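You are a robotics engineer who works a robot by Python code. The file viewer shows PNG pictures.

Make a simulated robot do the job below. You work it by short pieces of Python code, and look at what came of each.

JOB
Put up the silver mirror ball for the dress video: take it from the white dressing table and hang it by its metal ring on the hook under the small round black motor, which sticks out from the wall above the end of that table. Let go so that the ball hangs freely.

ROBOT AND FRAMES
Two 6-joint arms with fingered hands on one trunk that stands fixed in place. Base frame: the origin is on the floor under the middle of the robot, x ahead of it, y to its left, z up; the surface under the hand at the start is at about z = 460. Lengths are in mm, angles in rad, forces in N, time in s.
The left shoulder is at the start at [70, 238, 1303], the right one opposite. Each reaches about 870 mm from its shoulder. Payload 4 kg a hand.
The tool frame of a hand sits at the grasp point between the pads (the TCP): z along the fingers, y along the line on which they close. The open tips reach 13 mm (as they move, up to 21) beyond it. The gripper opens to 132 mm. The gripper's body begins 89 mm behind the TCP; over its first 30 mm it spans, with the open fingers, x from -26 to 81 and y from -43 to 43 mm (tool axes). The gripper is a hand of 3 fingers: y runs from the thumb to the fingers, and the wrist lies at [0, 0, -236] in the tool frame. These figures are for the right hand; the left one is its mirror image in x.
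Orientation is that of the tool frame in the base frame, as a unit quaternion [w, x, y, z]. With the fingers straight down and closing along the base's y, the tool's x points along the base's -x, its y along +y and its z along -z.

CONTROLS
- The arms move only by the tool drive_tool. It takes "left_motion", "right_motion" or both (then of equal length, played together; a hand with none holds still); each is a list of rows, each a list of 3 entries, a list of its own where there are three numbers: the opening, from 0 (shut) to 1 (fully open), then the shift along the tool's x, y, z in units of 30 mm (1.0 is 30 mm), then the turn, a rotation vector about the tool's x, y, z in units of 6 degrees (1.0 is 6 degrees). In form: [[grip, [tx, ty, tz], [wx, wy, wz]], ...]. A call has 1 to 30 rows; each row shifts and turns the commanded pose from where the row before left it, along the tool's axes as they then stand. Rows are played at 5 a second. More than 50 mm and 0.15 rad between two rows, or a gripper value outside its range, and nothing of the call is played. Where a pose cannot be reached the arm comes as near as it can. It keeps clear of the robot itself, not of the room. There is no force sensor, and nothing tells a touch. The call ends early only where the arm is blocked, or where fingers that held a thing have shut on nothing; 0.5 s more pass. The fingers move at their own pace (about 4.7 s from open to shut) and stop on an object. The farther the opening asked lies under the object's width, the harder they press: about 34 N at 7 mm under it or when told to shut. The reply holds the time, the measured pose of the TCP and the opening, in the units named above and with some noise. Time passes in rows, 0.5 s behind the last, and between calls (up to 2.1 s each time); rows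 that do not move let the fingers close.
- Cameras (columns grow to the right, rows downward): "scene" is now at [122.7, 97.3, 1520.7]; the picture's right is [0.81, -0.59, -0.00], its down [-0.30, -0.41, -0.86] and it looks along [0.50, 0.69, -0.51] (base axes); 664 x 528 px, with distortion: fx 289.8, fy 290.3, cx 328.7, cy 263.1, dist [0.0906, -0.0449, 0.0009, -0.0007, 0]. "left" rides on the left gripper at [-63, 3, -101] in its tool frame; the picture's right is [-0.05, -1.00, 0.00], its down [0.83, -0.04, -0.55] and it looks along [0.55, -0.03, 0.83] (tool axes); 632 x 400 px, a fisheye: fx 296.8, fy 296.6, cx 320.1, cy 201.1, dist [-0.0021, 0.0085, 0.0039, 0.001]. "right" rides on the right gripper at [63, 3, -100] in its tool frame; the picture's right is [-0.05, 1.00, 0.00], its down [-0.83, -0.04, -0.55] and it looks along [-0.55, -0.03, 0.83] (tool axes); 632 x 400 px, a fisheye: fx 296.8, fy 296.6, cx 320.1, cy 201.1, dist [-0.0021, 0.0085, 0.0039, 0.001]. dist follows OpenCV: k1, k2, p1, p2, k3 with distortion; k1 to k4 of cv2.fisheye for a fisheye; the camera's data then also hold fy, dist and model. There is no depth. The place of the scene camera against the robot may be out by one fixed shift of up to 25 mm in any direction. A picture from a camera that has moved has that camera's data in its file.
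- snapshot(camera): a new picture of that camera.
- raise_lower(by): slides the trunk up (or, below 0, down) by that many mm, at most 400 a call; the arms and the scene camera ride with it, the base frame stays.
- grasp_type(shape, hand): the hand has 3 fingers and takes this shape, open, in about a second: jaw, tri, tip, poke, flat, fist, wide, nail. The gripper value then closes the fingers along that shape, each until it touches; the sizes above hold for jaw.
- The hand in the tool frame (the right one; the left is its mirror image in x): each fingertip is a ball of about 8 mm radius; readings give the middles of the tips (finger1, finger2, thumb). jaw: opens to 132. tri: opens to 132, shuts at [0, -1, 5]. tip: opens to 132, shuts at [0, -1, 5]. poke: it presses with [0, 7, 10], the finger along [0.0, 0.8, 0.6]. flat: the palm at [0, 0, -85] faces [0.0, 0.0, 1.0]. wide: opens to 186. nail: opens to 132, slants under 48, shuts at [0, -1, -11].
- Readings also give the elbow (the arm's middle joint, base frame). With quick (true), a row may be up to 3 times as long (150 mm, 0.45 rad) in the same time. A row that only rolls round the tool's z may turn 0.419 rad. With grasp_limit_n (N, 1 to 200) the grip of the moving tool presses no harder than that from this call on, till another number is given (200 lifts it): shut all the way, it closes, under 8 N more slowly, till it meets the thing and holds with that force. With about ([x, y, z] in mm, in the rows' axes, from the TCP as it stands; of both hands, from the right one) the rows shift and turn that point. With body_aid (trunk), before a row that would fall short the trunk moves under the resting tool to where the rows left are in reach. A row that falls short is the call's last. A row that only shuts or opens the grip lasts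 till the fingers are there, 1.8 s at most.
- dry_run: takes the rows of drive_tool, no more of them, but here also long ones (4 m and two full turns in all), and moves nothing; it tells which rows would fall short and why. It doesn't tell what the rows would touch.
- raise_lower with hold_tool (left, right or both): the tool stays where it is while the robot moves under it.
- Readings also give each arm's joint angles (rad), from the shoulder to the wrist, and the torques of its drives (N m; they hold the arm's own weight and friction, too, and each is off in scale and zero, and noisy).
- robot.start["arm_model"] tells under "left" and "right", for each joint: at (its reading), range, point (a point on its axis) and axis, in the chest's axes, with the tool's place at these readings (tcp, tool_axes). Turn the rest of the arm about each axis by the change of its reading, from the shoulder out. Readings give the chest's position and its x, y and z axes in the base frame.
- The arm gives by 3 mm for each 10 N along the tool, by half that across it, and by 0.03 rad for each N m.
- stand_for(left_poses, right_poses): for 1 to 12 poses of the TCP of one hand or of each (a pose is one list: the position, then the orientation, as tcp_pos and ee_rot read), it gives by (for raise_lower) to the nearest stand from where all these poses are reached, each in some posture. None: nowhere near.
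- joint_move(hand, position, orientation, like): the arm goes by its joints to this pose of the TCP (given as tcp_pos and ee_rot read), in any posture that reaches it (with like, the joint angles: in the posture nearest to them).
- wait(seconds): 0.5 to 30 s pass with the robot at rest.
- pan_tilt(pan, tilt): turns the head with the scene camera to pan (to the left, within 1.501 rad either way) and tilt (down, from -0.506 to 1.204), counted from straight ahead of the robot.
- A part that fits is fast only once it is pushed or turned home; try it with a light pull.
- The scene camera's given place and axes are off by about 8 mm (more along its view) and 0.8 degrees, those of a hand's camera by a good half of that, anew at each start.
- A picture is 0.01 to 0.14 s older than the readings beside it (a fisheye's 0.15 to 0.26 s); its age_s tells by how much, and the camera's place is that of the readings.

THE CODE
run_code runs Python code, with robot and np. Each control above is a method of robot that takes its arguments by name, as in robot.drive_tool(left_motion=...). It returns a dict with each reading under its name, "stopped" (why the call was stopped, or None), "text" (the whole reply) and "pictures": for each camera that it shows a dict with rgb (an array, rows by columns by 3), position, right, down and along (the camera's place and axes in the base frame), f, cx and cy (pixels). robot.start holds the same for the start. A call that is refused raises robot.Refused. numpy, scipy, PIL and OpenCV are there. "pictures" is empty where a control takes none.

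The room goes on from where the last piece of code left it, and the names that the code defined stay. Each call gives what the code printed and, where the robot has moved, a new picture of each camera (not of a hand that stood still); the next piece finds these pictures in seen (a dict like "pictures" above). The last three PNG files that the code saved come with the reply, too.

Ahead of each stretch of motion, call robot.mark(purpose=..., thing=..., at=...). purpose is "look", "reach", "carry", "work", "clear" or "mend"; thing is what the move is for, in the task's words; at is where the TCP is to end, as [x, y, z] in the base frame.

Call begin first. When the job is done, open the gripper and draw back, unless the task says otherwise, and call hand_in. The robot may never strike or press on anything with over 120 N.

Request:
begin()

```text
The code runs in /workdir/runs/start0.
clock: 0.0
left_tcp_pos: [323.8, 497.5, 1477.6]
left_ee_rot: [-0.001, 0.0, 1.0, 0.0]
left_width: 132.2
left_shape: jaw
left_fingertips: [[-12.2, 74.0, 4.9], [12.4, 74.2, 4.5], [-0.2, -74.2, 3.6]]
left_joint angles: [0.18, 2.519, 0.0, 1.264, -0.682, 1.995, -1.766]
left_joint torques: [4.52, 10.09, 0.85, -3.66, -0.13, 0.12, -0.09]
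left_elbow: [52.5, 424.6, 1563.5]
right_tcp_pos: [323.8, -497.1, 1461.9]
right_ee_rot: [0.0, 0.0, 1.0, 0.001]
right_width: 131.7
right_shape: jaw
right_fingertips: [[12.3, 74.2, 5.0], [-12.3, 73.8, 5.3], [0.3, -75.3, 4.4]]
right_joint angles: [0.213, 2.482, 0.0, 1.339, -0.707, 1.963, 1.417]
right_joint torques: [4.03, 8.85, -0.19, -3.65, -0.04, 0.08, 0.01]
right_elbow: [45.5, -434.8, 1561.1]
trunk travel left (down, up): [-749.0, 191.0]
chest position: [1.7, 1.1, 1303.7]
chest axes: [[1.0, 0.0, -0.0011], [0.0, 1.0, 0.0], [0.0011, 0.0, 1.0]]
head pan, tilt: [0.941, 0.539]
at 0 s; pictures: scene, right, left
```

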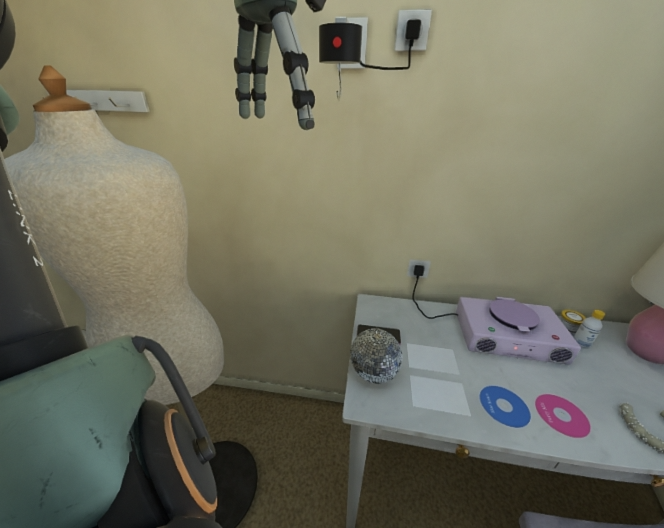

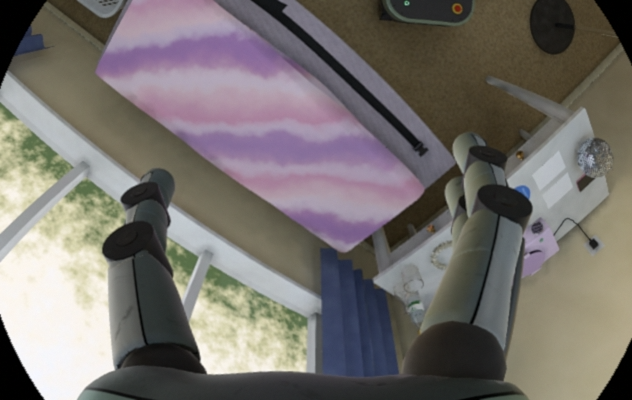

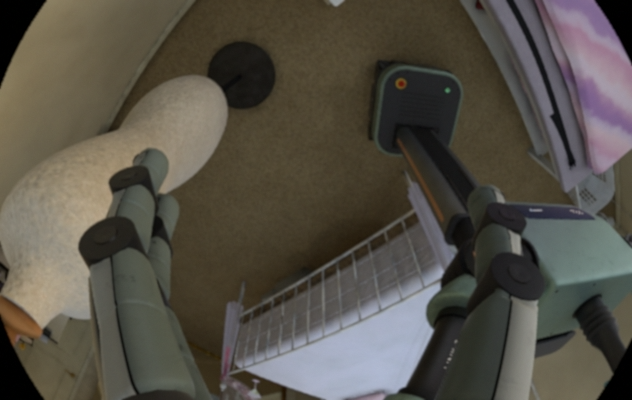

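```python
import cv2, json
from PIL import Image
s=robot.start
for k,v in s.items():
    if k not in('pictures','text'): print(k,v)
for c,p in s['pictures'].items():
    print(c,{k:v for k,v in p.items() if k!='rgb'})
def crop(p,box,name,sc=6):
    im=Image.fromarray(np.asarray(p['rgb']).astype('uint8')).crop(box)
    im=im.resize((im.width*sc,im.height*sc),Image.BICUBIC); im.save(name)
p=s['pictures']['scene']
crop(p,(300,0,440,120),'a.png',7)
crop(p,(330,300,430,400),'b.png',9)
```

```text
stopped None
clock 0.0
left_tcp_pos [323.8, 497.5, 1477.6]
left_ee_rot [-0.001, 0.0, 1.0, 0.0]
left_width 132.2
left_shape jaw
left_fingertips [[-12.2, 74.0, 4.9], [12.4, 74.2, 4.5], [-0.2, -74.2, 3.6]]
left_joint angles [0.18, 2.519, 0.0, 1.264, -0.682, 1.995, -1.766]
left_joint torques [4.52, 10.09, 0.85, -3.66, -0.13, 0.12, -0.09]
left_elbow [52.5, 424.6, 1563.5]
right_tcp_pos [323.8, -497.1, 1461.9]
right_ee_rot [0.0, 0.0, 1.0, 0.001]
right_width 131.7
right_shape jaw
right_fingertips [[12.3, 74.2, 5.0], [-12.3, 73.8, 5.3], [0.3, -75.3, 4.4]]
right_joint angles [0.213, 2.482, 0.0, 1.339, -0.707, 1.963, 1.417]
right_joint torques [4.03, 8.85, -0.19, -3.65, -0.04, 0.08, 0.01]
right_elbow [45.5, -434.8, 1561.1]
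trunk travel left (down, up) [-749.0, 191.0]
chest position [1.7, 1.1, 1303.7]
chest axes [[1.0, 0.0, -0.0011], [0.0, 1.0, 0.0], [0.0011, 0.0, 1.0]]
head pan, tilt [0.941, 0.539]
arm_model {'left': {'at': [0.17942, 2.51868, 0.0, 1.26327, -0.68173, 1.99543, -1.76592], 'range': [[-1.15192, 2.96706], [-0.40143, 2.56563], [0.0, 0.0], [0.03491, 2.51327], [-2.86234, 2.86234], [-2.00713, 2.00713], [-3.00197, 3.00197]], 'point': [[68.5, 167.9, 0.5], [68.5, 237.7, 0.5], [54.5, 293.8, 77.3], [51.2, 424.7, 262.0], [128.3, 459.1, 324.8], [320.0, 497.0, 413.4], [320.0, 497.0, 358.4]], 'axis': [[0.0, -1.0, 0.0], [0.9837, 0.0, 0.1796], [0.0, 0.0, 0.0], [0.1048, 0.8122, -0.574], [-0.8934, -0.1766, -0.413], [-0.1939, 0.981, -0.0001], [-0.0011, -0.0001, 1.0]], 'slides': [False, False, False, False, False, False, False], 'tcp': [320.2, 497.1, 177.1], 'tool_axes': [[-1.0, 0.0, -0.0011], [0.0, 1.0, 0.0001], [0.0011, 0.0001, -1.0]]}, 'right': {'at': [0.21293, 2.48151, 0.0, 1.33814, -0.70668, 1.96367, 1.41651], 'range': [[-1.15192, 2.96706], [-0.40143, 2.56563], [0.0, 0.0], [0.03491, 2.51327], [-2.86234, 2.86234], [-2.00713, 2.00713], [-3.00197, 3.00197]], 'point': [[68.5, -167.9, 0.5], [68.5, -237.7, 0.5], [52.4, -296.6, 74.7], [44.0, -434.2, 254.3], [124.4, -466.4, 314.1], [320.1, -496.7, 396.6], [320.2, -496.7, 341.6]], 'axis': [[0.0, -1.0, 0.0], [-0.9772, 0.0, -0.2125], [0.0, 0.0, 0.0], [-0.1303, 0.7899, 0.5992], [0.9122, -0.1413, 0.3847], [0.1532, 0.9882, -0.0002], [0.0019, -0.0005, -1.0]], 'slides': [False, False, False, False, False, False, False], 'tcp': [320.5, -496.8, 160.3], 'tool_axes': [[-1.0, -0.0004, -0.0019], [-0.0004, 1.0, -0.0005], [0.0019, -0.0005, -1.0]]}}
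scene {'position': array([ 122.7,   97.3, 1520.7]), 'right': array([ 0.808 , -0.5891, -0.0009]), 'down': array([-0.3035, -0.415 , -0.8577]), 'along': array([ 0.5049,  0.6933, -0.5141]), 'f': 289.8, 'cx': 328.7, 'cy': 263.1, 'fy': 290.3, 'dist': array([ 0.0906, -0.0449,  0.0009, -0.0007,  0.    ]), 'model': 'radial', 'age_s': 0.073}
right {'position': array([ 261.5, -495.4, 1561.6]), 'right': array([ 5.160e-02,  9.987e-01, -9.000e-04]), 'down': array([ 0.8309, -0.0425,  0.555 ]), 'along': array([ 0.5541, -0.0294, -0.8319]), 'f': 296.8, 'cx': 320.1, 'cy': 201.1, 'fy': 296.6, 'dist': array([-0.0021,  0.0085,  0.0039,  0.001 ]), 'model': 'fisheye', 'age_s': 0.211}
left {'position': array([ 387.5,  499.1, 1579.9]), 'right': array([ 5.280e-02, -9.987e-01, -3.000e-04]), 'down': array([-0.8294, -0.044 ,  0.5569]), 'along': array([-0.5561, -0.0292, -0.8306]), 'f': 296.8, 'cx': 320.1, 'cy': 201.1, 'fy': 296.6, 'dist': array([-0.0021,  0.0085,  0.0039,  0.001 ]), 'model': 'fisheye', 'age_s': 0.185}
at 0 s; pictures: a.png, b.png
```

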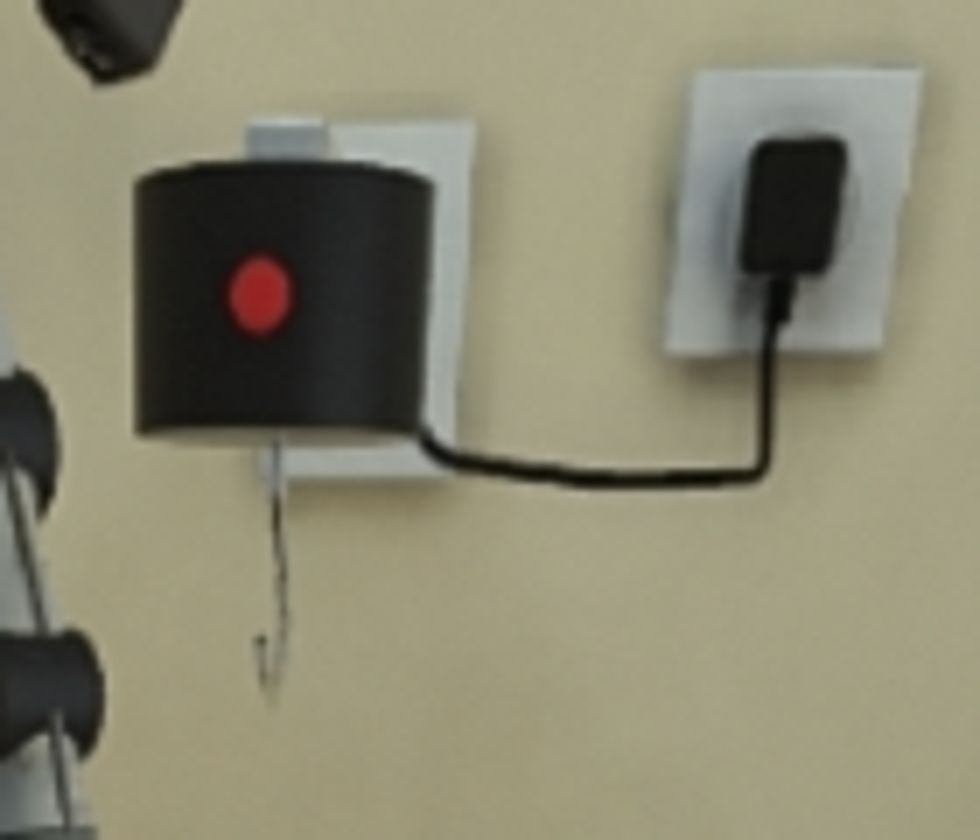

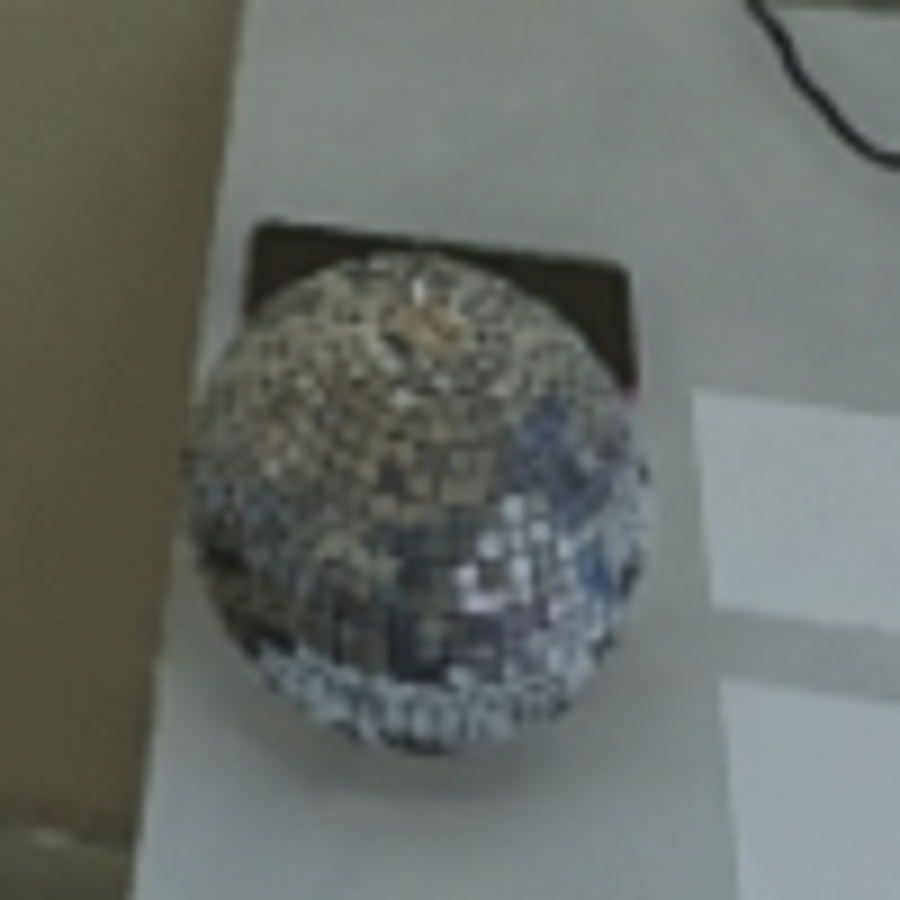

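```python
from scipy.spatial.transform import Rotation as Rot
np.set_printoptions(precision=3,suppress=True,linewidth=150)
def K(p): return np.array([[p['f'],0,p['cx']],[0,p.get('fy',p['f']),p['cy']],[0,0,1.]])
def RC(p): return np.array([p['right'],p['down'],p['along']],float).T
def ray(p,u,v):
    pt=np.array([[[u,v]]],float)
    if p['model']=='fisheye':
        x=(u-p['cx'])/p['f']; y=(v-p['cy'])/p['fy']; td=np.hypot(x,y); k=p['dist']; t=td
        for i in range(30): t=td/(1+k[0]*t**2+k[1]*t**4+k[2]*t**6+k[3]*t**8)
        d=np.array([np.sin(t)*x/max(td,1e-9),np.sin(t)*y/max(td,1e-9),np.cos(t)])
    else:
        x,y=cv2.undistortPointsIter(pt,K(p),np.array(p['dist']),None,None,(3,100,1e-9))[0,0]; d=np.array([x,y,1])
    d=RC(p)@d
    return np.array(p['position'],float),d/np.linalg.norm(d)
def proj(p,X):
    X=np.atleast_2d(np.array(X,float)); c=(X-np.array(p['position']))@RC(p); k=p['dist']
    if p['model']=='fisheye':
        r=np.hypot(c[:,0],c[:,1]); t=np.arctan2(r,c[:,2]); td=t*(1+k[0]*t**2+k[1]*t**4+k[2]*t**6+k[3]*t**8)
        return np.c_[p['cx']+p['f']*td*c[:,0]/r,p['cy']+p['fy']*td*c[:,1]/r]
    return cv2.projectPoints(c,np.zeros(3),np.zeros(3),K(p),np.array(k))[0][:,0]
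def tri(rays):
    A=np.zeros((3,3));b=np.zeros(3)
    for o,d in rays:
        M=np.eye(3)-np.outer(d,d);A+=M;b+=M@o
    X=np.linalg.solve(A,b)
    return X,[float(np.linalg.norm(np.cross(X-o,d))) for o,d in rays]
def onz(p,u,v,z):
    o,d=ray(p,u,v); return o+d*(z-o[2])/d[2]
def stack(cam,n=8):
    ims=[]
    for i in range(n):
        r=robot.snapshot(camera=cam); p=r['pictures'][cam]; ims.append(np.asarray(p['rgb'],float))
    p=dict(p); p['rgb']=np.mean(ims,0); p['r']=r
    return p
from PIL import ImageDraw
def crop(p,box,name,sc=6,pts=None,gain=1.0,grid=10):
    im=Image.fromarray(np.clip(np.asarray(p['rgb'],float)*gain,0,255).astype('uint8')).crop(box)
    im=im.resize((im.width*sc,im.height*sc),Image.BICUBIC)
    d=ImageDraw.Draw(im)
    for u in range(-(-box[0]//grid)*grid,box[2],grid):
        x=(u-box[0]+.5)*sc; d.line([x,0,x,8],fill='yellow'); d.text((x+2,8),str(u),fill='yellow')
    for v in range(-(-box[1]//grid)*grid,box[3],grid):
        y=(v-box[1]+.5)*sc; d.line([0,y,8,y],fill='yellow'); d.text((10,y-4),str(v),fill='yellow')
    if pts is not None:
        for u,v in pts:
            x=(u-box[0]+.5)*sc;y=(v-box[1]+.5)*sc; d.ellipse([x-1.5,y-1.5,x+1.5,y+1.5],fill='red')
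    im.save(name)
S0=stack('scene');R0=stack('right');L0=stack('left')
print(S0['r']['clock'])
crop(R0,(470,70,632,270),'a.png',5,gain=1.3)
crop(S0,(330,250,500,440),'b.png',5,gain=1.3)
crop(S0,(345,320,410,390),'c.png',14,gain=1.4)
print(tri([ray(S0,376,355.5),ray(R0,594,157)]))
```

```text
Traceback (most recent call last):
  File "code2", line 50, in <module>
    print(S0['r']['clock'])
          ~~~~~~~^^^^^^^^^
KeyError: 'clock'
at 0 s; pictures: none, as the robot has not moved
```

```python
print(S0['r'].keys(), S0['r']['text'])
crop(R0,(470,70,632,270),'a.png',5,gain=1.3)
crop(S0,(330,250,500,440),'b.png',5,gain=1.3)
crop(S0,(345,320,410,390),'c.png',14,gain=1.4)
print(tri([ray(S0,376,355.5),ray(R0,594,157)]))
```

```text
dict_keys(['stopped', 'text', 'taken', 'pictures']) taken
(array([609.115, 517.889, 816.705]), [1.4633549149771987, 1.4633549149773528])
at 0 s; pictures: a.png, b.png, c.png
```

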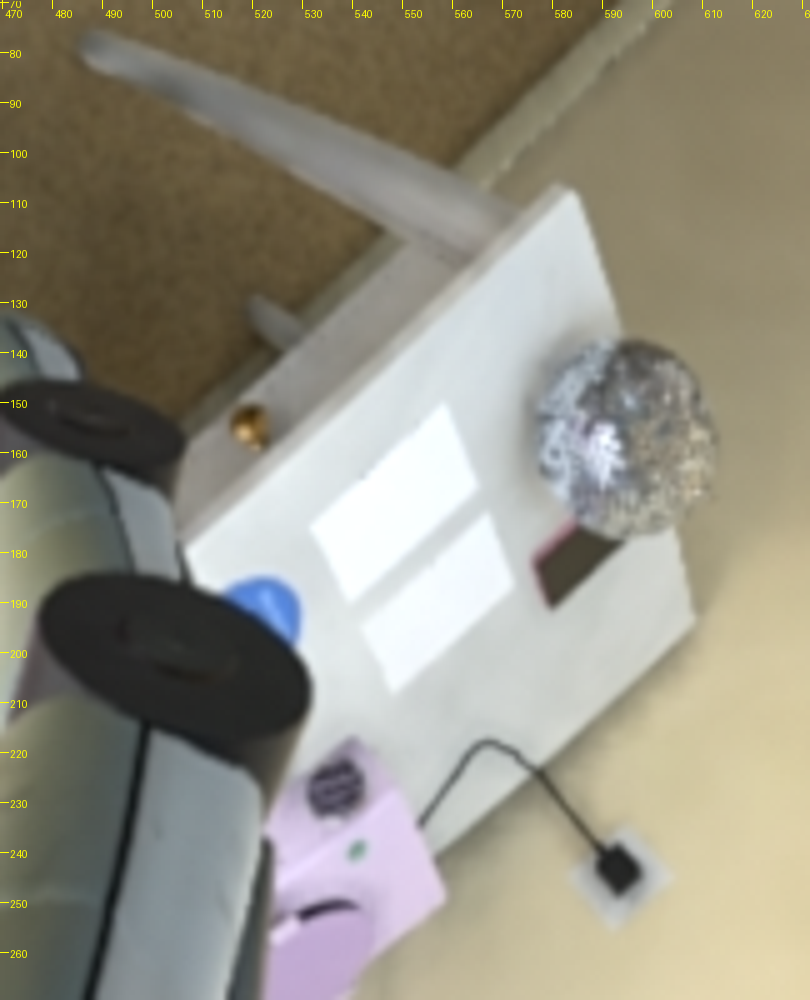

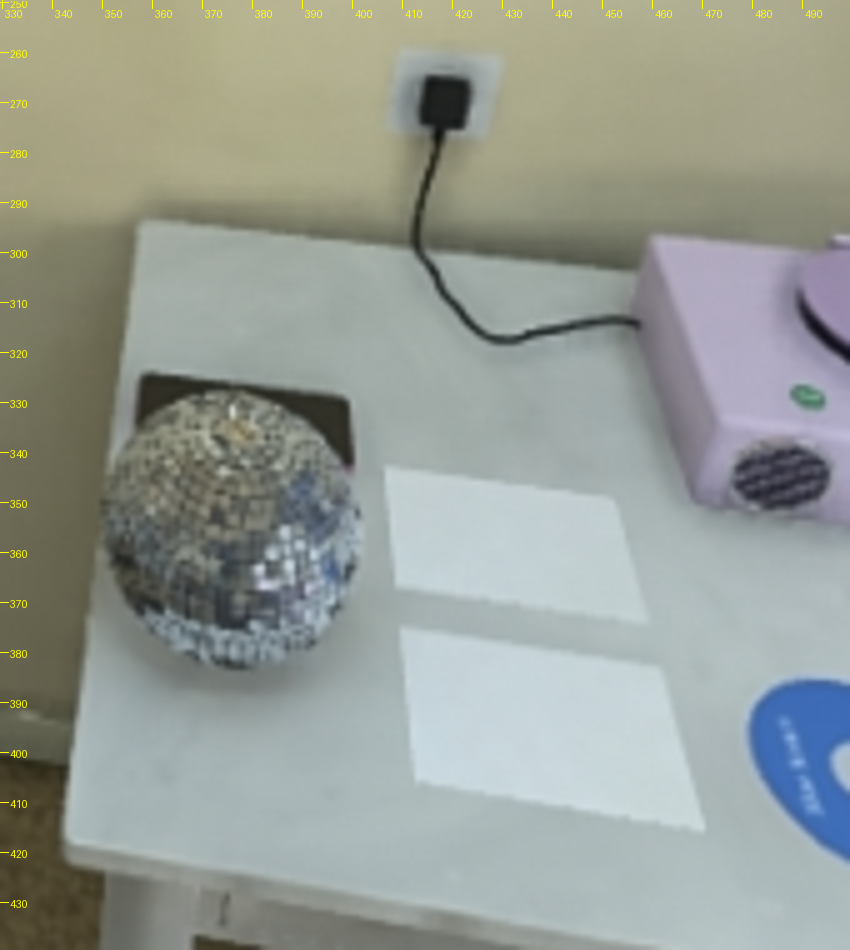

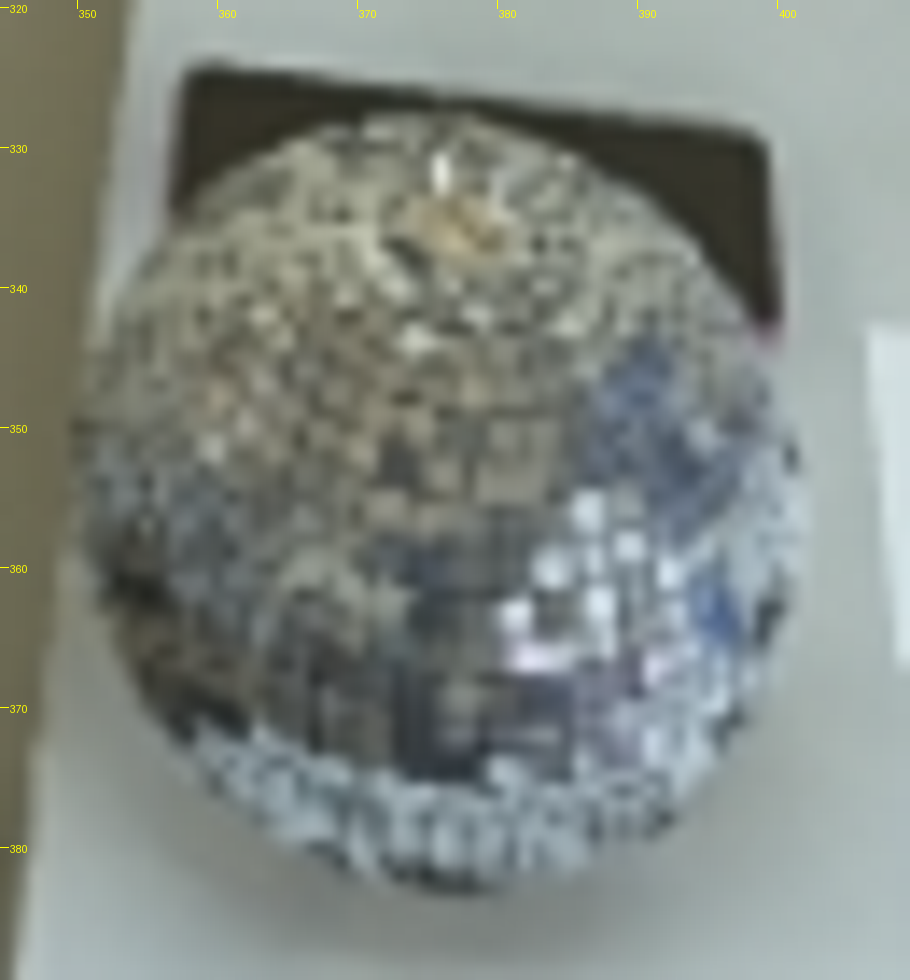

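```python
pairs={'frontcorner':((342.3,417.5),(584.5,107.5)),'backcorner':((357.3,293.5),(608.5,193.3)),
'p1':((406.5,342.5),(572.3,186)),'p2':((452,349),(548.3,208)),'p3':((459.3,374),(541.5,194.5)),'p4':((408.7,366.7),(567,172)),
'q1':((409.5,375),(565.3,166.5)),'q2':((461.7,383),(539.7,190)),'q3':((470.5,415.5),(531.5,174.5)),'q4':((412.7,405.5),(558.3,150)),
'plug':((418.5,269.7),(593.3,243.5)),'phone':((399,329),(579.7,191)),'ball':((376,355.3),(594.7,157.3))}
P={}
for k,(a,b) in pairs.items():
    P[k],e=tri([ray(S0,*a),ray(R0,*b)]);print(k,P[k],e)
def sphere_cone(p,pts):
    D=np.array([ray(p,*q)[1] for q in pts]); a=np.linalg.lstsq(D,np.ones(len(D)),rcond=None)[0]
    n=np.linalg.norm(a); return a/n,np.arccos(1/n)
d,ang=sphere_cone(S0,[(375,327.5),(349.8,352),(402.2,356),(377,383.3),(357,335),(394,337),(357,372.5),(395,375)])
print(d,ang,np.sin(ang)*np.linalg.norm(P['ball']-S0['position']))
zt=np.mean([P[k][2] for k in ['p1','p2','p3','p4','q1','q2','q3','q4']]);print(zt)
for q in [(357.3,293.5),(457,303.5),(625,322),(342.3,417.5),(500,441),(660,472)]: print(q,onz(S0,*q,zt))
crop(S0,(300,0,440,120),'a.png',7,gain=1.2)
crop(S0,(325,55,355,105),'b.png',20,gain=1.2,grid=5)
crop(L0,(0,0,632,400),'c.png',2,gain=1.5,grid=50)
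```

```text
frontcorner [440.81  466.309 738.175] [4.695519391249853, 4.695519391249787]
backcorner [837.31  863.127 738.059] [1.4330445777563927, 1.4330445777566208]
p1 [783.316 537.935 746.243] [0.7905072637870815, 0.7905072637869207]
p2 [882.883 427.199 752.505] [0.7596059213331356, 0.7596059213332105]
p3 [813.38  355.758 751.405] [0.9704891116546607, 0.9704891116547368]
p4 [712.753 466.781 745.958] [2.354012804725988, 2.354012804726186]
q1 [687.931 443.376 747.728] [1.5473940342112191, 1.547394034211153]
q2 [788.996 332.8   754.102] [1.754649702691324, 1.7546497026913748]
q3 [719.724 262.961 751.689] [2.456238035082943, 2.4562380350831923]
q4 [618.119 372.719 746.578] [2.502608465464331, 2.502608465464259]
plug [998.081 687.112 892.989] [1.6449898406489065, 1.6449898406490897]
phone [804.79  593.127 754.766] [0.9934762888941268, 0.993476288894224]
ball [607.345 516.132 821.273] [2.1701084943697313, 2.1701084943696873]
[ 0.509  0.444 -0.737] 0.0827851147868406 78.42533949816334
749.5259254558237
(357.3, 293.5) [828.693 853.245 749.526]
(457, 303.5) [1118.064  561.073  749.526]
(625, 322) [1524.48   138.198  749.526]
(342.3, 417.5) [431.354 458.973 749.526]
(500, 441) [717.185 183.829 749.526]
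(660, 472) [948.263 -81.446 749.526]
at 0 s; pictures: a.png, b.png, c.png
```

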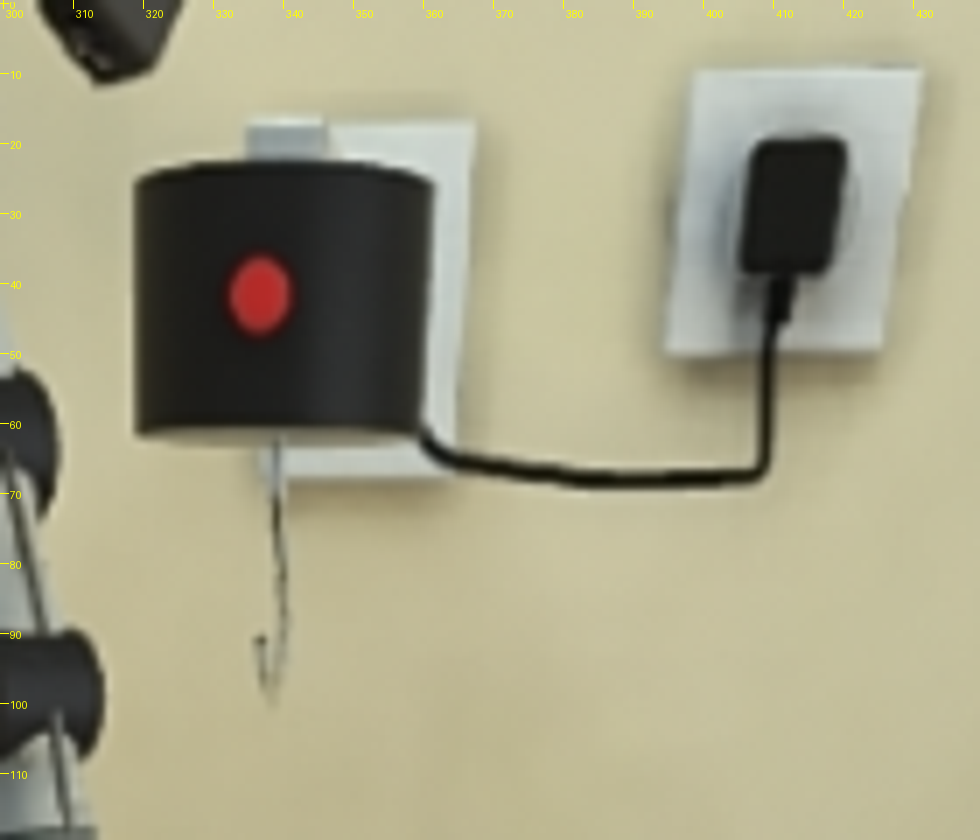

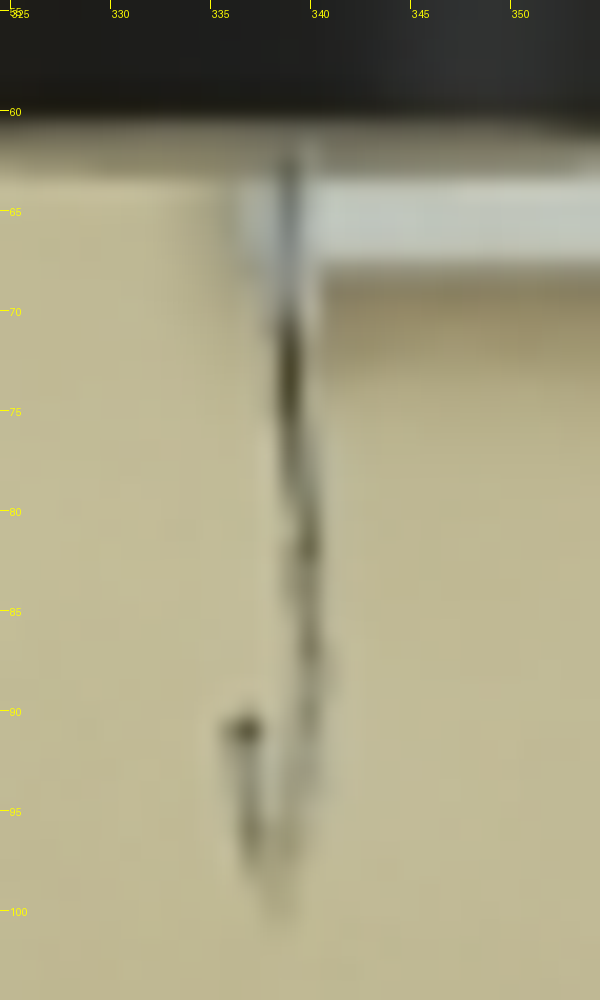

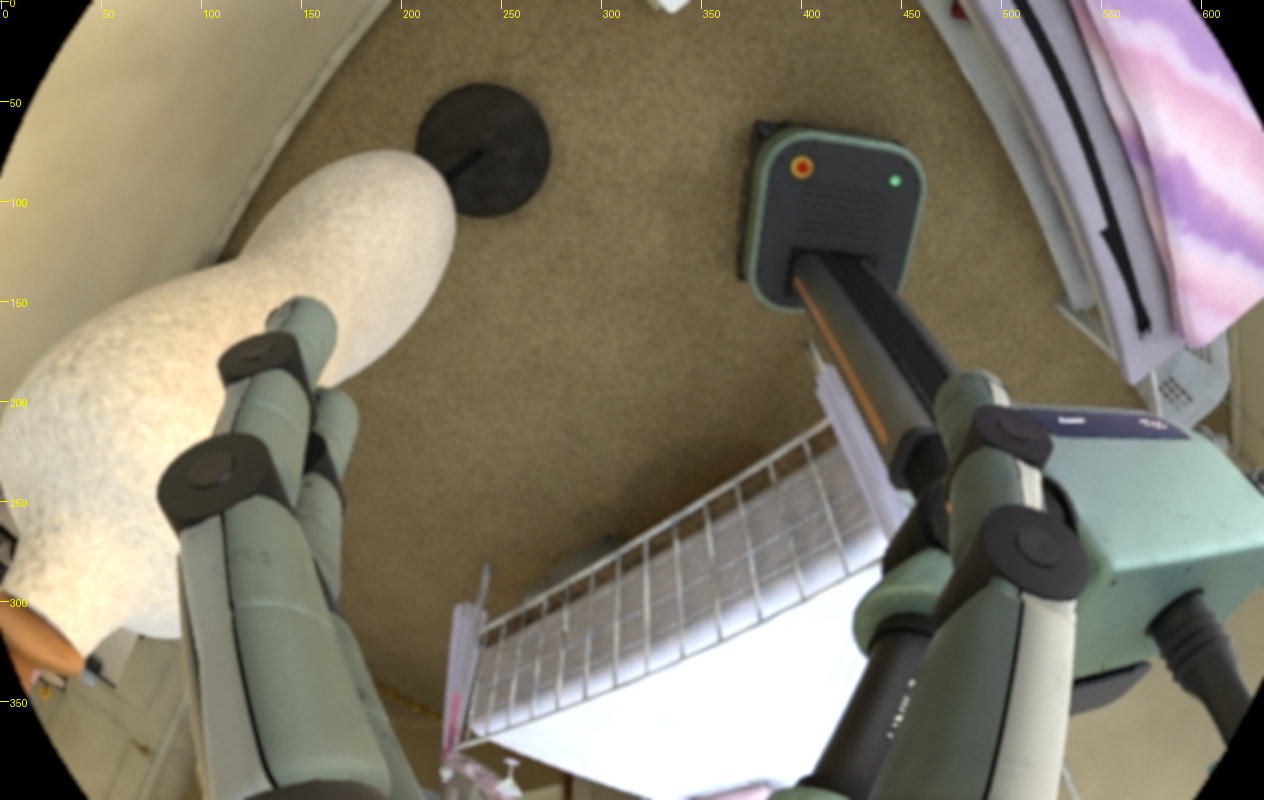

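```python
n=np.array([np.cos(np.radians(45)),np.sin(np.radians(45)),0]); t=np.array([n[1],-n[0],0]); Z=np.array([0,0,1.])
def onplane(p,u,v,nn,c):
    o,d=ray(p,u,v); return o+d*(c-o@nn)/(d@nn)
W=1208
for q in [(336.5,67.5),(364.3,67.5),(367.3,16.7),(394.5,50),(425.3,49.5),(431,9),(398.5,9.5)]:
    X=onplane(S0,*q,n,W);print(q,X,X@t)
tc=(onplane(S0,337,67.5,n,W)@t+onplane(S0,364.3,67.5,n,W)@t)/2
for q in [(339,62),(338.3,100),(336.8,91),(340,85)]:
    X=onplane(S0,*q,t,tc);print(q,X,X@n)
AM=robot.start['arm_model']
def fk(hand,q,chest=np.array([1.7,1.1,1303.7]),pts=False):
    m=AM[hand];R=np.eye(3);T=np.zeros(3);J=[]
    for i in range(7):
        a=np.array(m['axis'][i]);p0=np.array(m['point'][i]);J.append(R@p0+T+chest)
        if np.linalg.norm(a)<.5: continue
        Ri=Rot.from_rotvec(a/np.linalg.norm(a)*(q[i]-m['at'][i])).as_matrix()
        T=T+R@(p0-Ri@p0);R=R@Ri
    out=(R@np.array(m['tcp'])+T+chest,R@np.array(m['tool_axes']).T)
    return out+(np.array(J),) if pts else out
print(fk('left',s['left_joint angles'],pts=True))
# mannequin
print(tri([ray(S0,48,67),ray(L0,0,300)]), onz(L0,241,75,20))
print(tri([ray(S0,62,104),ray(L0,20,318)]))
S1=stack('scene',40)
crop(S1,(364,322,390,346),'c.png',36,gain=1.4,grid=2)
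R1=stack('right',40)
crop(R1,(570,132,625,182),'b.png',18,gain=1.4,grid=5)
```

```text
(336.5, 67.5) [ 767.121  941.249 1562.998] -123.12721325206051
(364.3, 67.5) [ 825.461  882.909 1562.168] -40.62242148072533
(367.3, 16.7) [ 825.919  882.451 1673.959] -39.97479692341275
(394.5, 50) [ 883.634  824.736 1600.846] 41.647457098622844
(425.3, 49.5) [ 943.091  765.279 1599.993] 125.73257763169813
(431, 9) [ 942.982  765.388 1684.564] 125.57848604478559
(398.5, 9.5) [ 883.72   824.65  1686.198] 41.76935305359919
(339, 62) [ 603.623  718.349 1561.623] 934.7754563868291
(338.3, 100) [ 601.894  716.62  1491.503] 932.3304638895273
(336.8, 91) [ 581.823  696.549 1509.296] 903.9457890574952
(340, 85) [ 621.2    735.927 1520.131] 959.6337494197304
(array([ 321.851,  498.129, 1480.874]), array([[-1.   ,  0.   ,  0.001],
       [ 0.   ,  1.   ,  0.001],
       [-0.001,  0.001, -1.   ]]), array([[  70.2  ,  169.   , 1304.2  ],
       [  70.2  ,  238.8  , 1304.2  ],
       [  56.152,  294.875, 1381.01 ],
       [  52.738,  425.717, 1565.749],
       [ 129.851,  460.064, 1628.561],
       [ 321.566,  497.86 , 1717.174],
       [ 321.585,  497.9  , 1662.174]]))
(array([ 115.926,  905.559, 1506.735]), [41.77770683197571, 41.77770683197544]) [121.18 903.24  20.  ]
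(array([  99.866,  889.374, 1477.62 ]), [8.555210987309357, 8.555210987309163])
at 0 s; pictures: c.png, b.png
```

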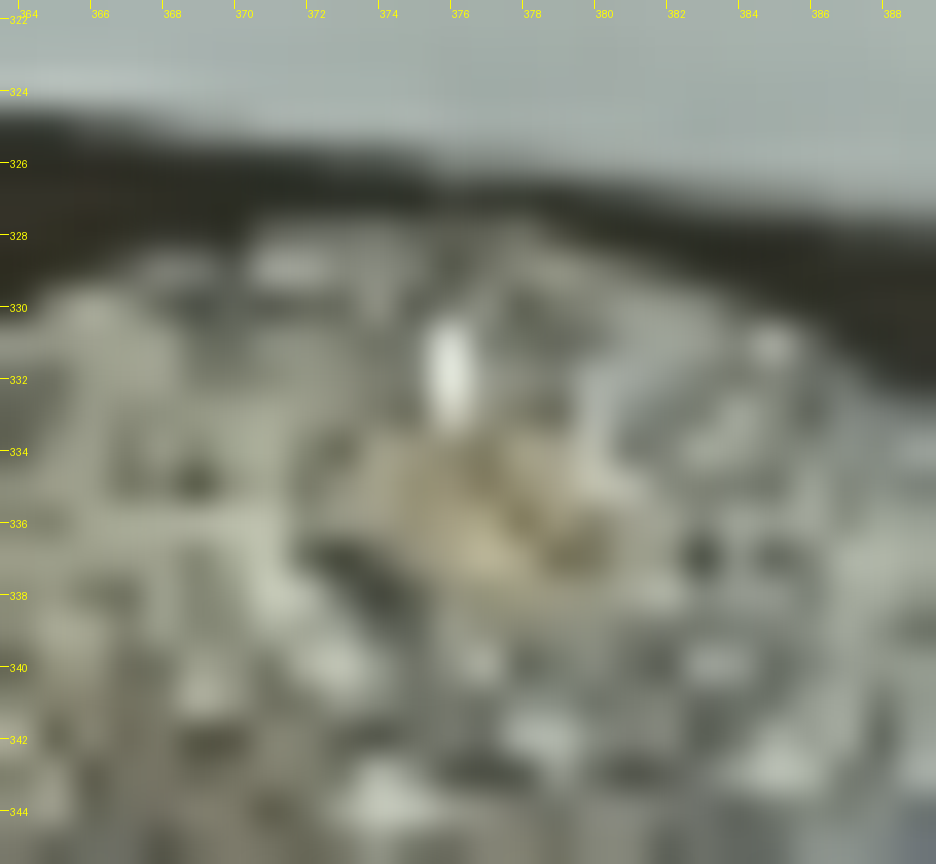

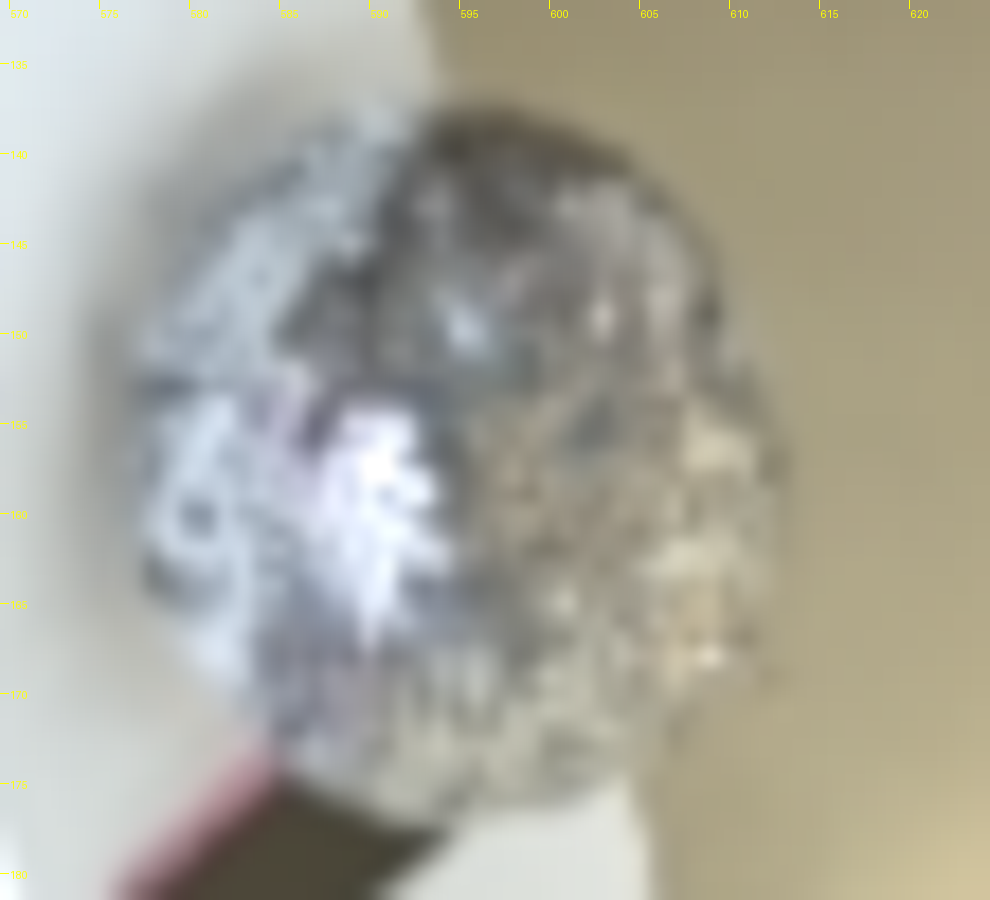

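```python
from scipy.optimize import least_squares
def ori(yaw,pitch,roll=0):
    y,p=np.radians([yaw,pitch]); z=np.array([np.cos(y)*np.cos(p),np.sin(y)*np.cos(p),-np.sin(p)]); yy=np.array([-np.sin(y),np.cos(y),0]); x=np.cross(yy,z)
    return np.c_[x,yy,z]@Rot.from_rotvec([0,0,np.radians(roll)]).as_matrix()
def quat(R): q=Rot.from_matrix(R).as_quat(); return [q[3],q[0],q[1],q[2]]
def qR(q): return Rot.from_quat([q[1],q[2],q[3],q[0]]).as_matrix()
idx=[0,1,3,4,5,6]
def ik(hand,p,R,q0,dz=0):
    rg=np.array(AM[hand]['range'])[idx]; ch=np.array([1.7,1.1,1303.7+dz])
    def full(x): q=np.zeros(7);q[idx]=x;return q
    def f(x):
        a,b=fk(hand,full(x),ch); return np.r_[a-p,200*Rot.from_matrix(b@R.T).as_rotvec()]
    r=least_squares(f,np.clip(np.array(q0)[idx],rg[:,0]+1e-4,rg[:,1]-1e-4),bounds=(rg[:,0],rg[:,1]))
    q=full(r.x);return q,np.linalg.norm(r.fun),fk(hand,q,ch,True)[2][3]
def allik(hand,p,R,dz=0,N=25):
    rg=np.array(AM[hand]['range']);out=[];g=np.random.default_rng(0)
    for i in range(N):
        q,e,el=ik(hand,np.array(p,float),R,g.uniform(rg[:,0],rg[:,1]),dz)
        if e<1 and not any(np.abs(q-o[0]).max()<.05 for o in out): out.append((q,el))
    return out
for nm,p_,R_,dz in [('w1',(520,535,1540),ori(30,15),0),('w2',(520,480,1440),ori(30,0),0),
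   ('g',(607,516,823),ori(30,15),-300),('g',(607,516,823),ori(30,15),-150),('g0',(607,516,823),ori(0,15),-300),('g60',(607,516,823),ori(60,15),-300),
   ('h',(603,718,1410),ori(45,15),0),('h',(603,718,1410),ori(45,15),150),('h',(603,718,1410),ori(15,15),0),('h',(603,718,1410),ori(75,15),0)]:
    print(nm,p_,dz)
    for q,el in allik('left',p_,R_,dz): print('   ',q,el)
```

```text
w1 (520, 535, 1540) 0
    [ 1.369  0.769  0.     1.852 -2.862  1.929 -1.394] [ 301.883  461.736 1287.674]
    [ 0.363  2.372  0.     1.852  1.376 -0.827  2.658] [  16.326  461.945 1529.931]
    [ 0.362  2.372  0.     1.852 -1.765  0.827 -0.483] [  16.349  461.772 1530.108]
    [ 1.369  0.77   0.     1.852  0.281 -1.929  1.749] [ 301.756  461.862 1287.585]
w2 (520, 480, 1440) 0
    [ 0.588  1.383  0.     2.33  -2.749  1.448 -0.539] [ 128.265  553.743 1271.187]
    [ 0.424  1.752  0.     2.33   0.478 -1.289  2.947] [  73.617  554.08  1369.294]
    [ 0.422  1.757  0.     2.33  -2.663  1.287 -0.19 ] [  73.128  553.794 1370.688]
    [ 0.585  1.388  0.     2.33   0.394 -1.445  2.607] [ 127.304  554.042 1272.385]
g (607, 516, 823) -300
    [ 0.071  0.847  0.     1.996 -0.095 -1.039  2.543] [115.337 478.931 794.557]
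    [-0.753  2.295  0.     1.996  0.037 -1.089 -2.18 ] [ 237.125  478.981 1138.735]
g (607, 516, 823) -150
    [-0.029  0.559  0.     1.707 -0.466 -0.686  2.652] [ 92.562 408.855 881.745]
    [-0.029  0.559  0.     1.707  2.676  0.686 -0.49 ] [ 92.626 408.745 881.681]
g0 (607, 516, 823) -300
g60 (607, 516, 823) -300
    [ 0.391  0.284  0.     1.781 -0.775 -1.363  2.437] [215.518 328.553 731.294]
    [ 0.391  0.283  0.     1.781  2.367  1.363 -0.705] [215.631 328.449 731.32 ]
h (603, 718, 1410) 0
    [-0.165  2.187  0.     1.446  0.932 -0.692  2.965] [ 129.988  500.312 1482.209]
    [-0.165  2.188  0.     1.446 -2.21   0.692 -0.176] [ 130.078  500.22  1482.314]
    [ 1.007  0.954  0.     1.446  0.197 -1.302  1.937] [ 243.033  500.29  1230.701]
h (603, 718, 1410) 150
    [-0.332  1.977  0.     1.585  0.433 -0.765 -2.926] [ 139.626  533.294 1564.217]
    [-0.332  1.977  0.     1.585 -2.708  0.765  0.217] [ 139.748  533.217 1564.347]
    [ 0.421  1.165  0.     1.585  0.239 -1.041  2.429] [ 149.365  533.281 1350.932]
h (603, 718, 1410) 0
    [ 0.927  1.228  0.     1.258 -2.057  1.046 -1.699] [ 174.398  540.7   1263.585]
    [ 0.053  1.914  0.     1.258 -1.174  0.418 -1.658] [  94.291  540.699 1413.412]
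    [ 0.053  1.913  0.     1.258  1.966 -0.419  1.484] [  94.242  540.774 1413.216]
    [ 0.926  1.228  0.     1.258  1.085 -1.046  1.443] [ 174.227  540.758 1263.575]
h (603, 718, 1410) 0
    [-0.576  2.565  0.     1.158 -1.879  1.05   0.104] [ 241.453  413.561 1513.44 ]
    [ 1.251  0.577  0.     1.158 -0.664 -1.413  2.136] [ 334.726  413.632 1248.43 ]
    [ 1.251  0.577  0.     1.158  2.477  1.412 -1.006] [ 334.805  413.552 1248.552]
at 0 s; pictures: none, as the robot has not moved
```

```python
from scipy.spatial.transform import Slerp
from scipy.interpolate import CubicSpline, PchipInterpolator
last=dict(robot.start)
def upd(r):
    global last
    last={**last,**r}; return r
def pose(hand='left',r=None):
    r=r or last
    return np.array(r[hand+'_tcp_pos'],float),qR(r[hand+'_ee_rot'])
def path(wps,hand='left',step=35,rstep=.11,start=None,nmin=2):
    p0,R0_=start or pose(hand); ps=[p0]+[np.array(w[0],float) for w in wps]; Rs=[R0_]+[w[1] for w in wps]
    L=[max(np.linalg.norm(ps[i+1]-ps[i])/step,np.linalg.norm(Rot.from_matrix(Rs[i].T@Rs[i+1]).as_rotvec())/rstep,1e-3) for i in range(len(wps))]
    c=np.r_[0,np.cumsum(L)]; N=max(nmin,int(np.ceil(c[-1]+1.6)))
    w=np.ones(N)
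    if N>=4: w[[0,-1]]=.4;w[[1,-2]]=.8
    u=np.clip(np.cumsum(w)/w.sum()*c[-1],0,c[-1])
    pp=(PchipInterpolator(c,np.array(ps)) if len(ps)>2 else CubicSpline(c,np.array(ps)))(u)
    RR=Slerp(c,Rot.from_matrix(Rs))(u).as_matrix()
    return [(p0,R0_)]+list(zip(pp,RR))
def rows(pl,g):
    out=[]
    for i,((p0,A),(p1,B)) in enumerate(zip(pl[:-1],pl[1:])):
        gg=g if np.isscalar(g) else g[min(i,len(g)-1)]
        out.append([float(gg),(A.T@(p1-p0)/30).tolist(),(Rot.from_matrix(A.T@B).as_rotvec()/np.radians(6)).tolist()])
    return out
def show(r,hand='left'):
    print('stopped',r['stopped'],'| t',r.get('clock'))
    for k in ['tcp_pos','ee_rot','width','fingertips','joint angles','joint torques','elbow']: print(' ',k,r.get(hand+'_'+k))
    print('  chest',r.get('chest position'),r.get('trunk travel left (down, up)'))
def sim(pl,hand='left',dz=None,every=2,q=None):
    q=np.array(last[hand+'_joint angles']) if q is None else q; dz=last['chest position'][2]-1303.7 if dz is None else dz
    for i,(p_,R_) in enumerate(pl):
        q,e,el=ik(hand,p_,R_,q,dz)
        if i%every==0 or i==len(pl)-1: print(i,p_.round(),q.round(2),round(e,1),el.round())
    return q
def lcam(p_,R_):
    c=dict(L0); p0,Rr=pose('left',robot.start); M=R_@Rr.T
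    c['position']=p_+M@(L0['position']-p0)
    for k in('right','down','along'): c[k]=M@L0[k]
    return c
W1=(np.array([520,535,1510.]),ori(30,8)); W2=(np.array([585,485,1430.]),ori(25,0))
for w in (W1,W2): c=lcam(*w);print(c['position'],proj(c,[[603,718,1492],[603,718,1560],[607,516,900]]))
pl=path([W1]);q=sim(pl);sim(path([W2],start=W1),q=q)
print(robot.dry_run(left_motion=rows(pl,1))['text'])
for yaw in (-15,0,15,45,75,90):
  for dz in (-100,-250,-450):
    print(yaw,dz,[ (q.round(2).tolist()) for q,el in allik('left',(607,516,823),ori(yaw,8),dz,N=10)])
```

```text
[ 439.012  490.089 1587.132] [[195.193  90.794]
 [186.859  20.977]
 [332.077 384.161]]
[ 491.493  443.162 1493.495] [[ 83.472  50.772]
 [ 76.777 -25.587]
 [293.963 425.699]]
0 [ 324.  498. 1478.] [ 0.18  2.52  0.    1.27 -0.68  1.99 -1.76] 0.0 [  54.  426. 1565.]
2 [ 340.  501. 1480.] [ 0.22  2.51  0.    1.31 -0.7   1.88 -1.71] 0.0 [  43.  428. 1563.]
4 [ 367.  506. 1485.] [ 0.3   2.49  0.    1.4  -0.75  1.69 -1.6 ] 0.0 [  24.  433. 1557.]
6 [ 395.  511. 1489.] [ 0.38  2.45  0.    1.52 -0.85  1.49 -1.47] 0.0 [   6.  443. 1545.]
8 [ 422.  516. 1494.] [ 0.45  2.4   0.    1.65 -1.01  1.3  -1.31] 0.0 [  -6.  456. 1529.]
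10 [ 449.  521. 1498.] [ 0.51  2.32  0.    1.78 -1.24  1.15 -1.09] 0.0 [ -10.  473. 1510.]
12 [ 476.  527. 1503.] [ 0.53  2.23  0.    1.9  -1.56  1.04 -0.83] 0.0 [  -3.  492. 1489.]
14 [ 504.  532. 1507.] [ 0.5   2.14  0.    1.99 -1.93  0.99 -0.53] 0.0 [  13.  509. 1470.]
16 [ 520.  535. 1510.] [ 0.45  2.11  0.    2.03 -2.17  0.97 -0.33] 0.0 [  25.  514. 1466.]
0 [ 520.  535. 1510.] [ 0.45  2.11  0.    2.03 -2.17  0.97 -0.33] 0.0 [  25.  514. 1466.]
2 [ 543.  517. 1482.] [ 0.36  2.07  0.    2.09 -2.36  0.96 -0.17] 0.0 [  43.  520. 1458.]
4 [ 577.  491. 1439.] [ 0.15  2.12  0.    2.14 -2.68  0.93  0.18] 0.0 [  74.  512. 1475.]
5 [ 585.  485. 1430.] [ 0.1   2.15  0.    2.14 -2.75  0.94  0.27] 0.0 [  83.  507. 1482.]
every row is in reach
left fingertips at the last pose, as now bent (base frame): [[487.0, 602.0, 1523.0], [484.0, 600.0, 1499.0], [559.0, 472.0, 1511.0]]
-15 -100 [[0.05, 0.75, 0.0, 1.08, -0.57, 0.61, 2.8], [0.04, 0.75, 0.0, 1.08, 2.57, -0.61, -0.34]]
-15 -250 [[-0.2, 1.2, 0.0, 1.53, -0.15, 0.3, 2.87]]
-15 -450 []
0 -100 [[-0.08, 0.71, 0.0, 1.32, -0.2, 0.2, 2.48]]
0 -250 [[-0.28, 1.2, 0.0, 1.74, -0.85, -0.18, -2.67], [-0.28, 1.2, 0.0, 1.74, 2.3, 0.18, 0.47]]
0 -450 []
15 -100 [[-0.09, 0.6, 0.0, 1.46, -1.17, -0.2, -2.91], [-0.09, 0.59, 0.0, 1.46, 1.98, 0.2, 0.23]]
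15 -250 [[-0.18, 0.99, 0.0, 1.86, -0.34, -0.52, 2.92], [-0.18, 0.99, 0.0, 1.86, 2.8, 0.52, -0.22]]
15 -450 []
45 -100 [[0.09, 0.28, 0.0, 1.42, 2.0, 0.74, -0.08]]
45 -250 [[0.13, 0.43, 0.0, 1.83, -0.69, -1.02, 2.61], [0.13, 0.43, 0.0, 1.83, 2.45, 1.02, -0.53]]
45 -450 [[0.5, 0.56, 0.0, 2.02, -0.36, -1.41, 2.22], [0.5, 0.56, 0.0, 2.02, 2.78, 1.41, -0.92]]
75 -100 [[0.46, 0.1, 0.0, 0.96, 1.76, 1.24, 0.11]]
75 -250 [[0.46, 0.13, 0.0, 1.44, 1.92, 1.35, -0.37]]
75 -450 [[0.76, 0.16, 0.0, 1.63, 2.01, 1.51, -0.85]]
90 -100 []
90 -250 [[0.67, 0.09, 0.0, 1.1, 1.79, 1.56, -0.2]]
90 -450 [[0.91, 0.1, 0.0, 1.32, 1.78, 1.63, -0.67]]
at 0 s; pictures: scene
```

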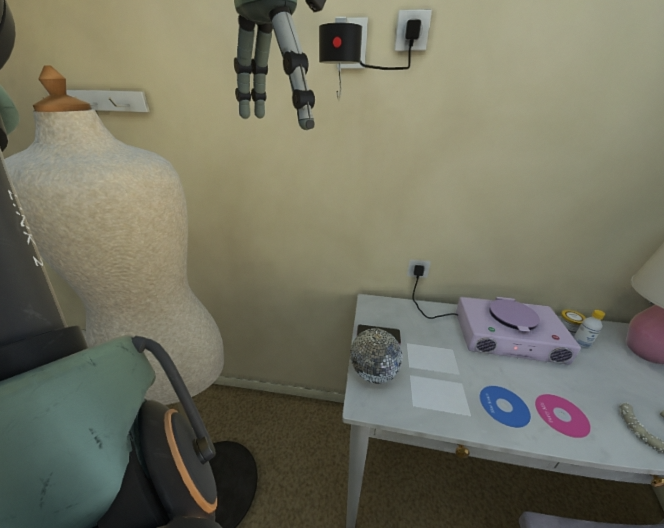

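```python
robot.mark(purpose='reach',thing='silver mirror ball',at=W1[0].tolist())
r=upd(robot.drive_tool(left_motion=rows(path([W1]),1)));show(r)
L1=stack('left',16);L1['pose']=pose();S2=stack('scene',12);S2['pose']=pose();S2['tips']=last['left_fingertips']
crop(L1,(150,0,260,120),'a.png',8,gain=1.2)
crop(L1,(290,340,380,400),'b.png',10,gain=1.3)
```

```text
stopped None | t 4.5
  tcp_pos [517.3, 534.7, 1511.5]
  ee_rot [0.635, -0.194, 0.728, 0.168]
  width 132.2
  fingertips [[-12.2, 74.0, 4.9], [12.4, 74.2, 4.5], [-0.2, -74.2, 3.6]]
  joint angles [0.475, 2.094, 0.0, 2.025, -2.157, 0.981, -0.36]
  joint torques [4.46, 10.76, 0.79, -3.27, -0.94, -0.14, -0.09]
  elbow [22.9, 514.3, 1459.0]
  chest [1.6, 1.3, 1303.7] [-749.0, 191.0]
at 4 s; pictures: scene, left, a.png, b.png
```

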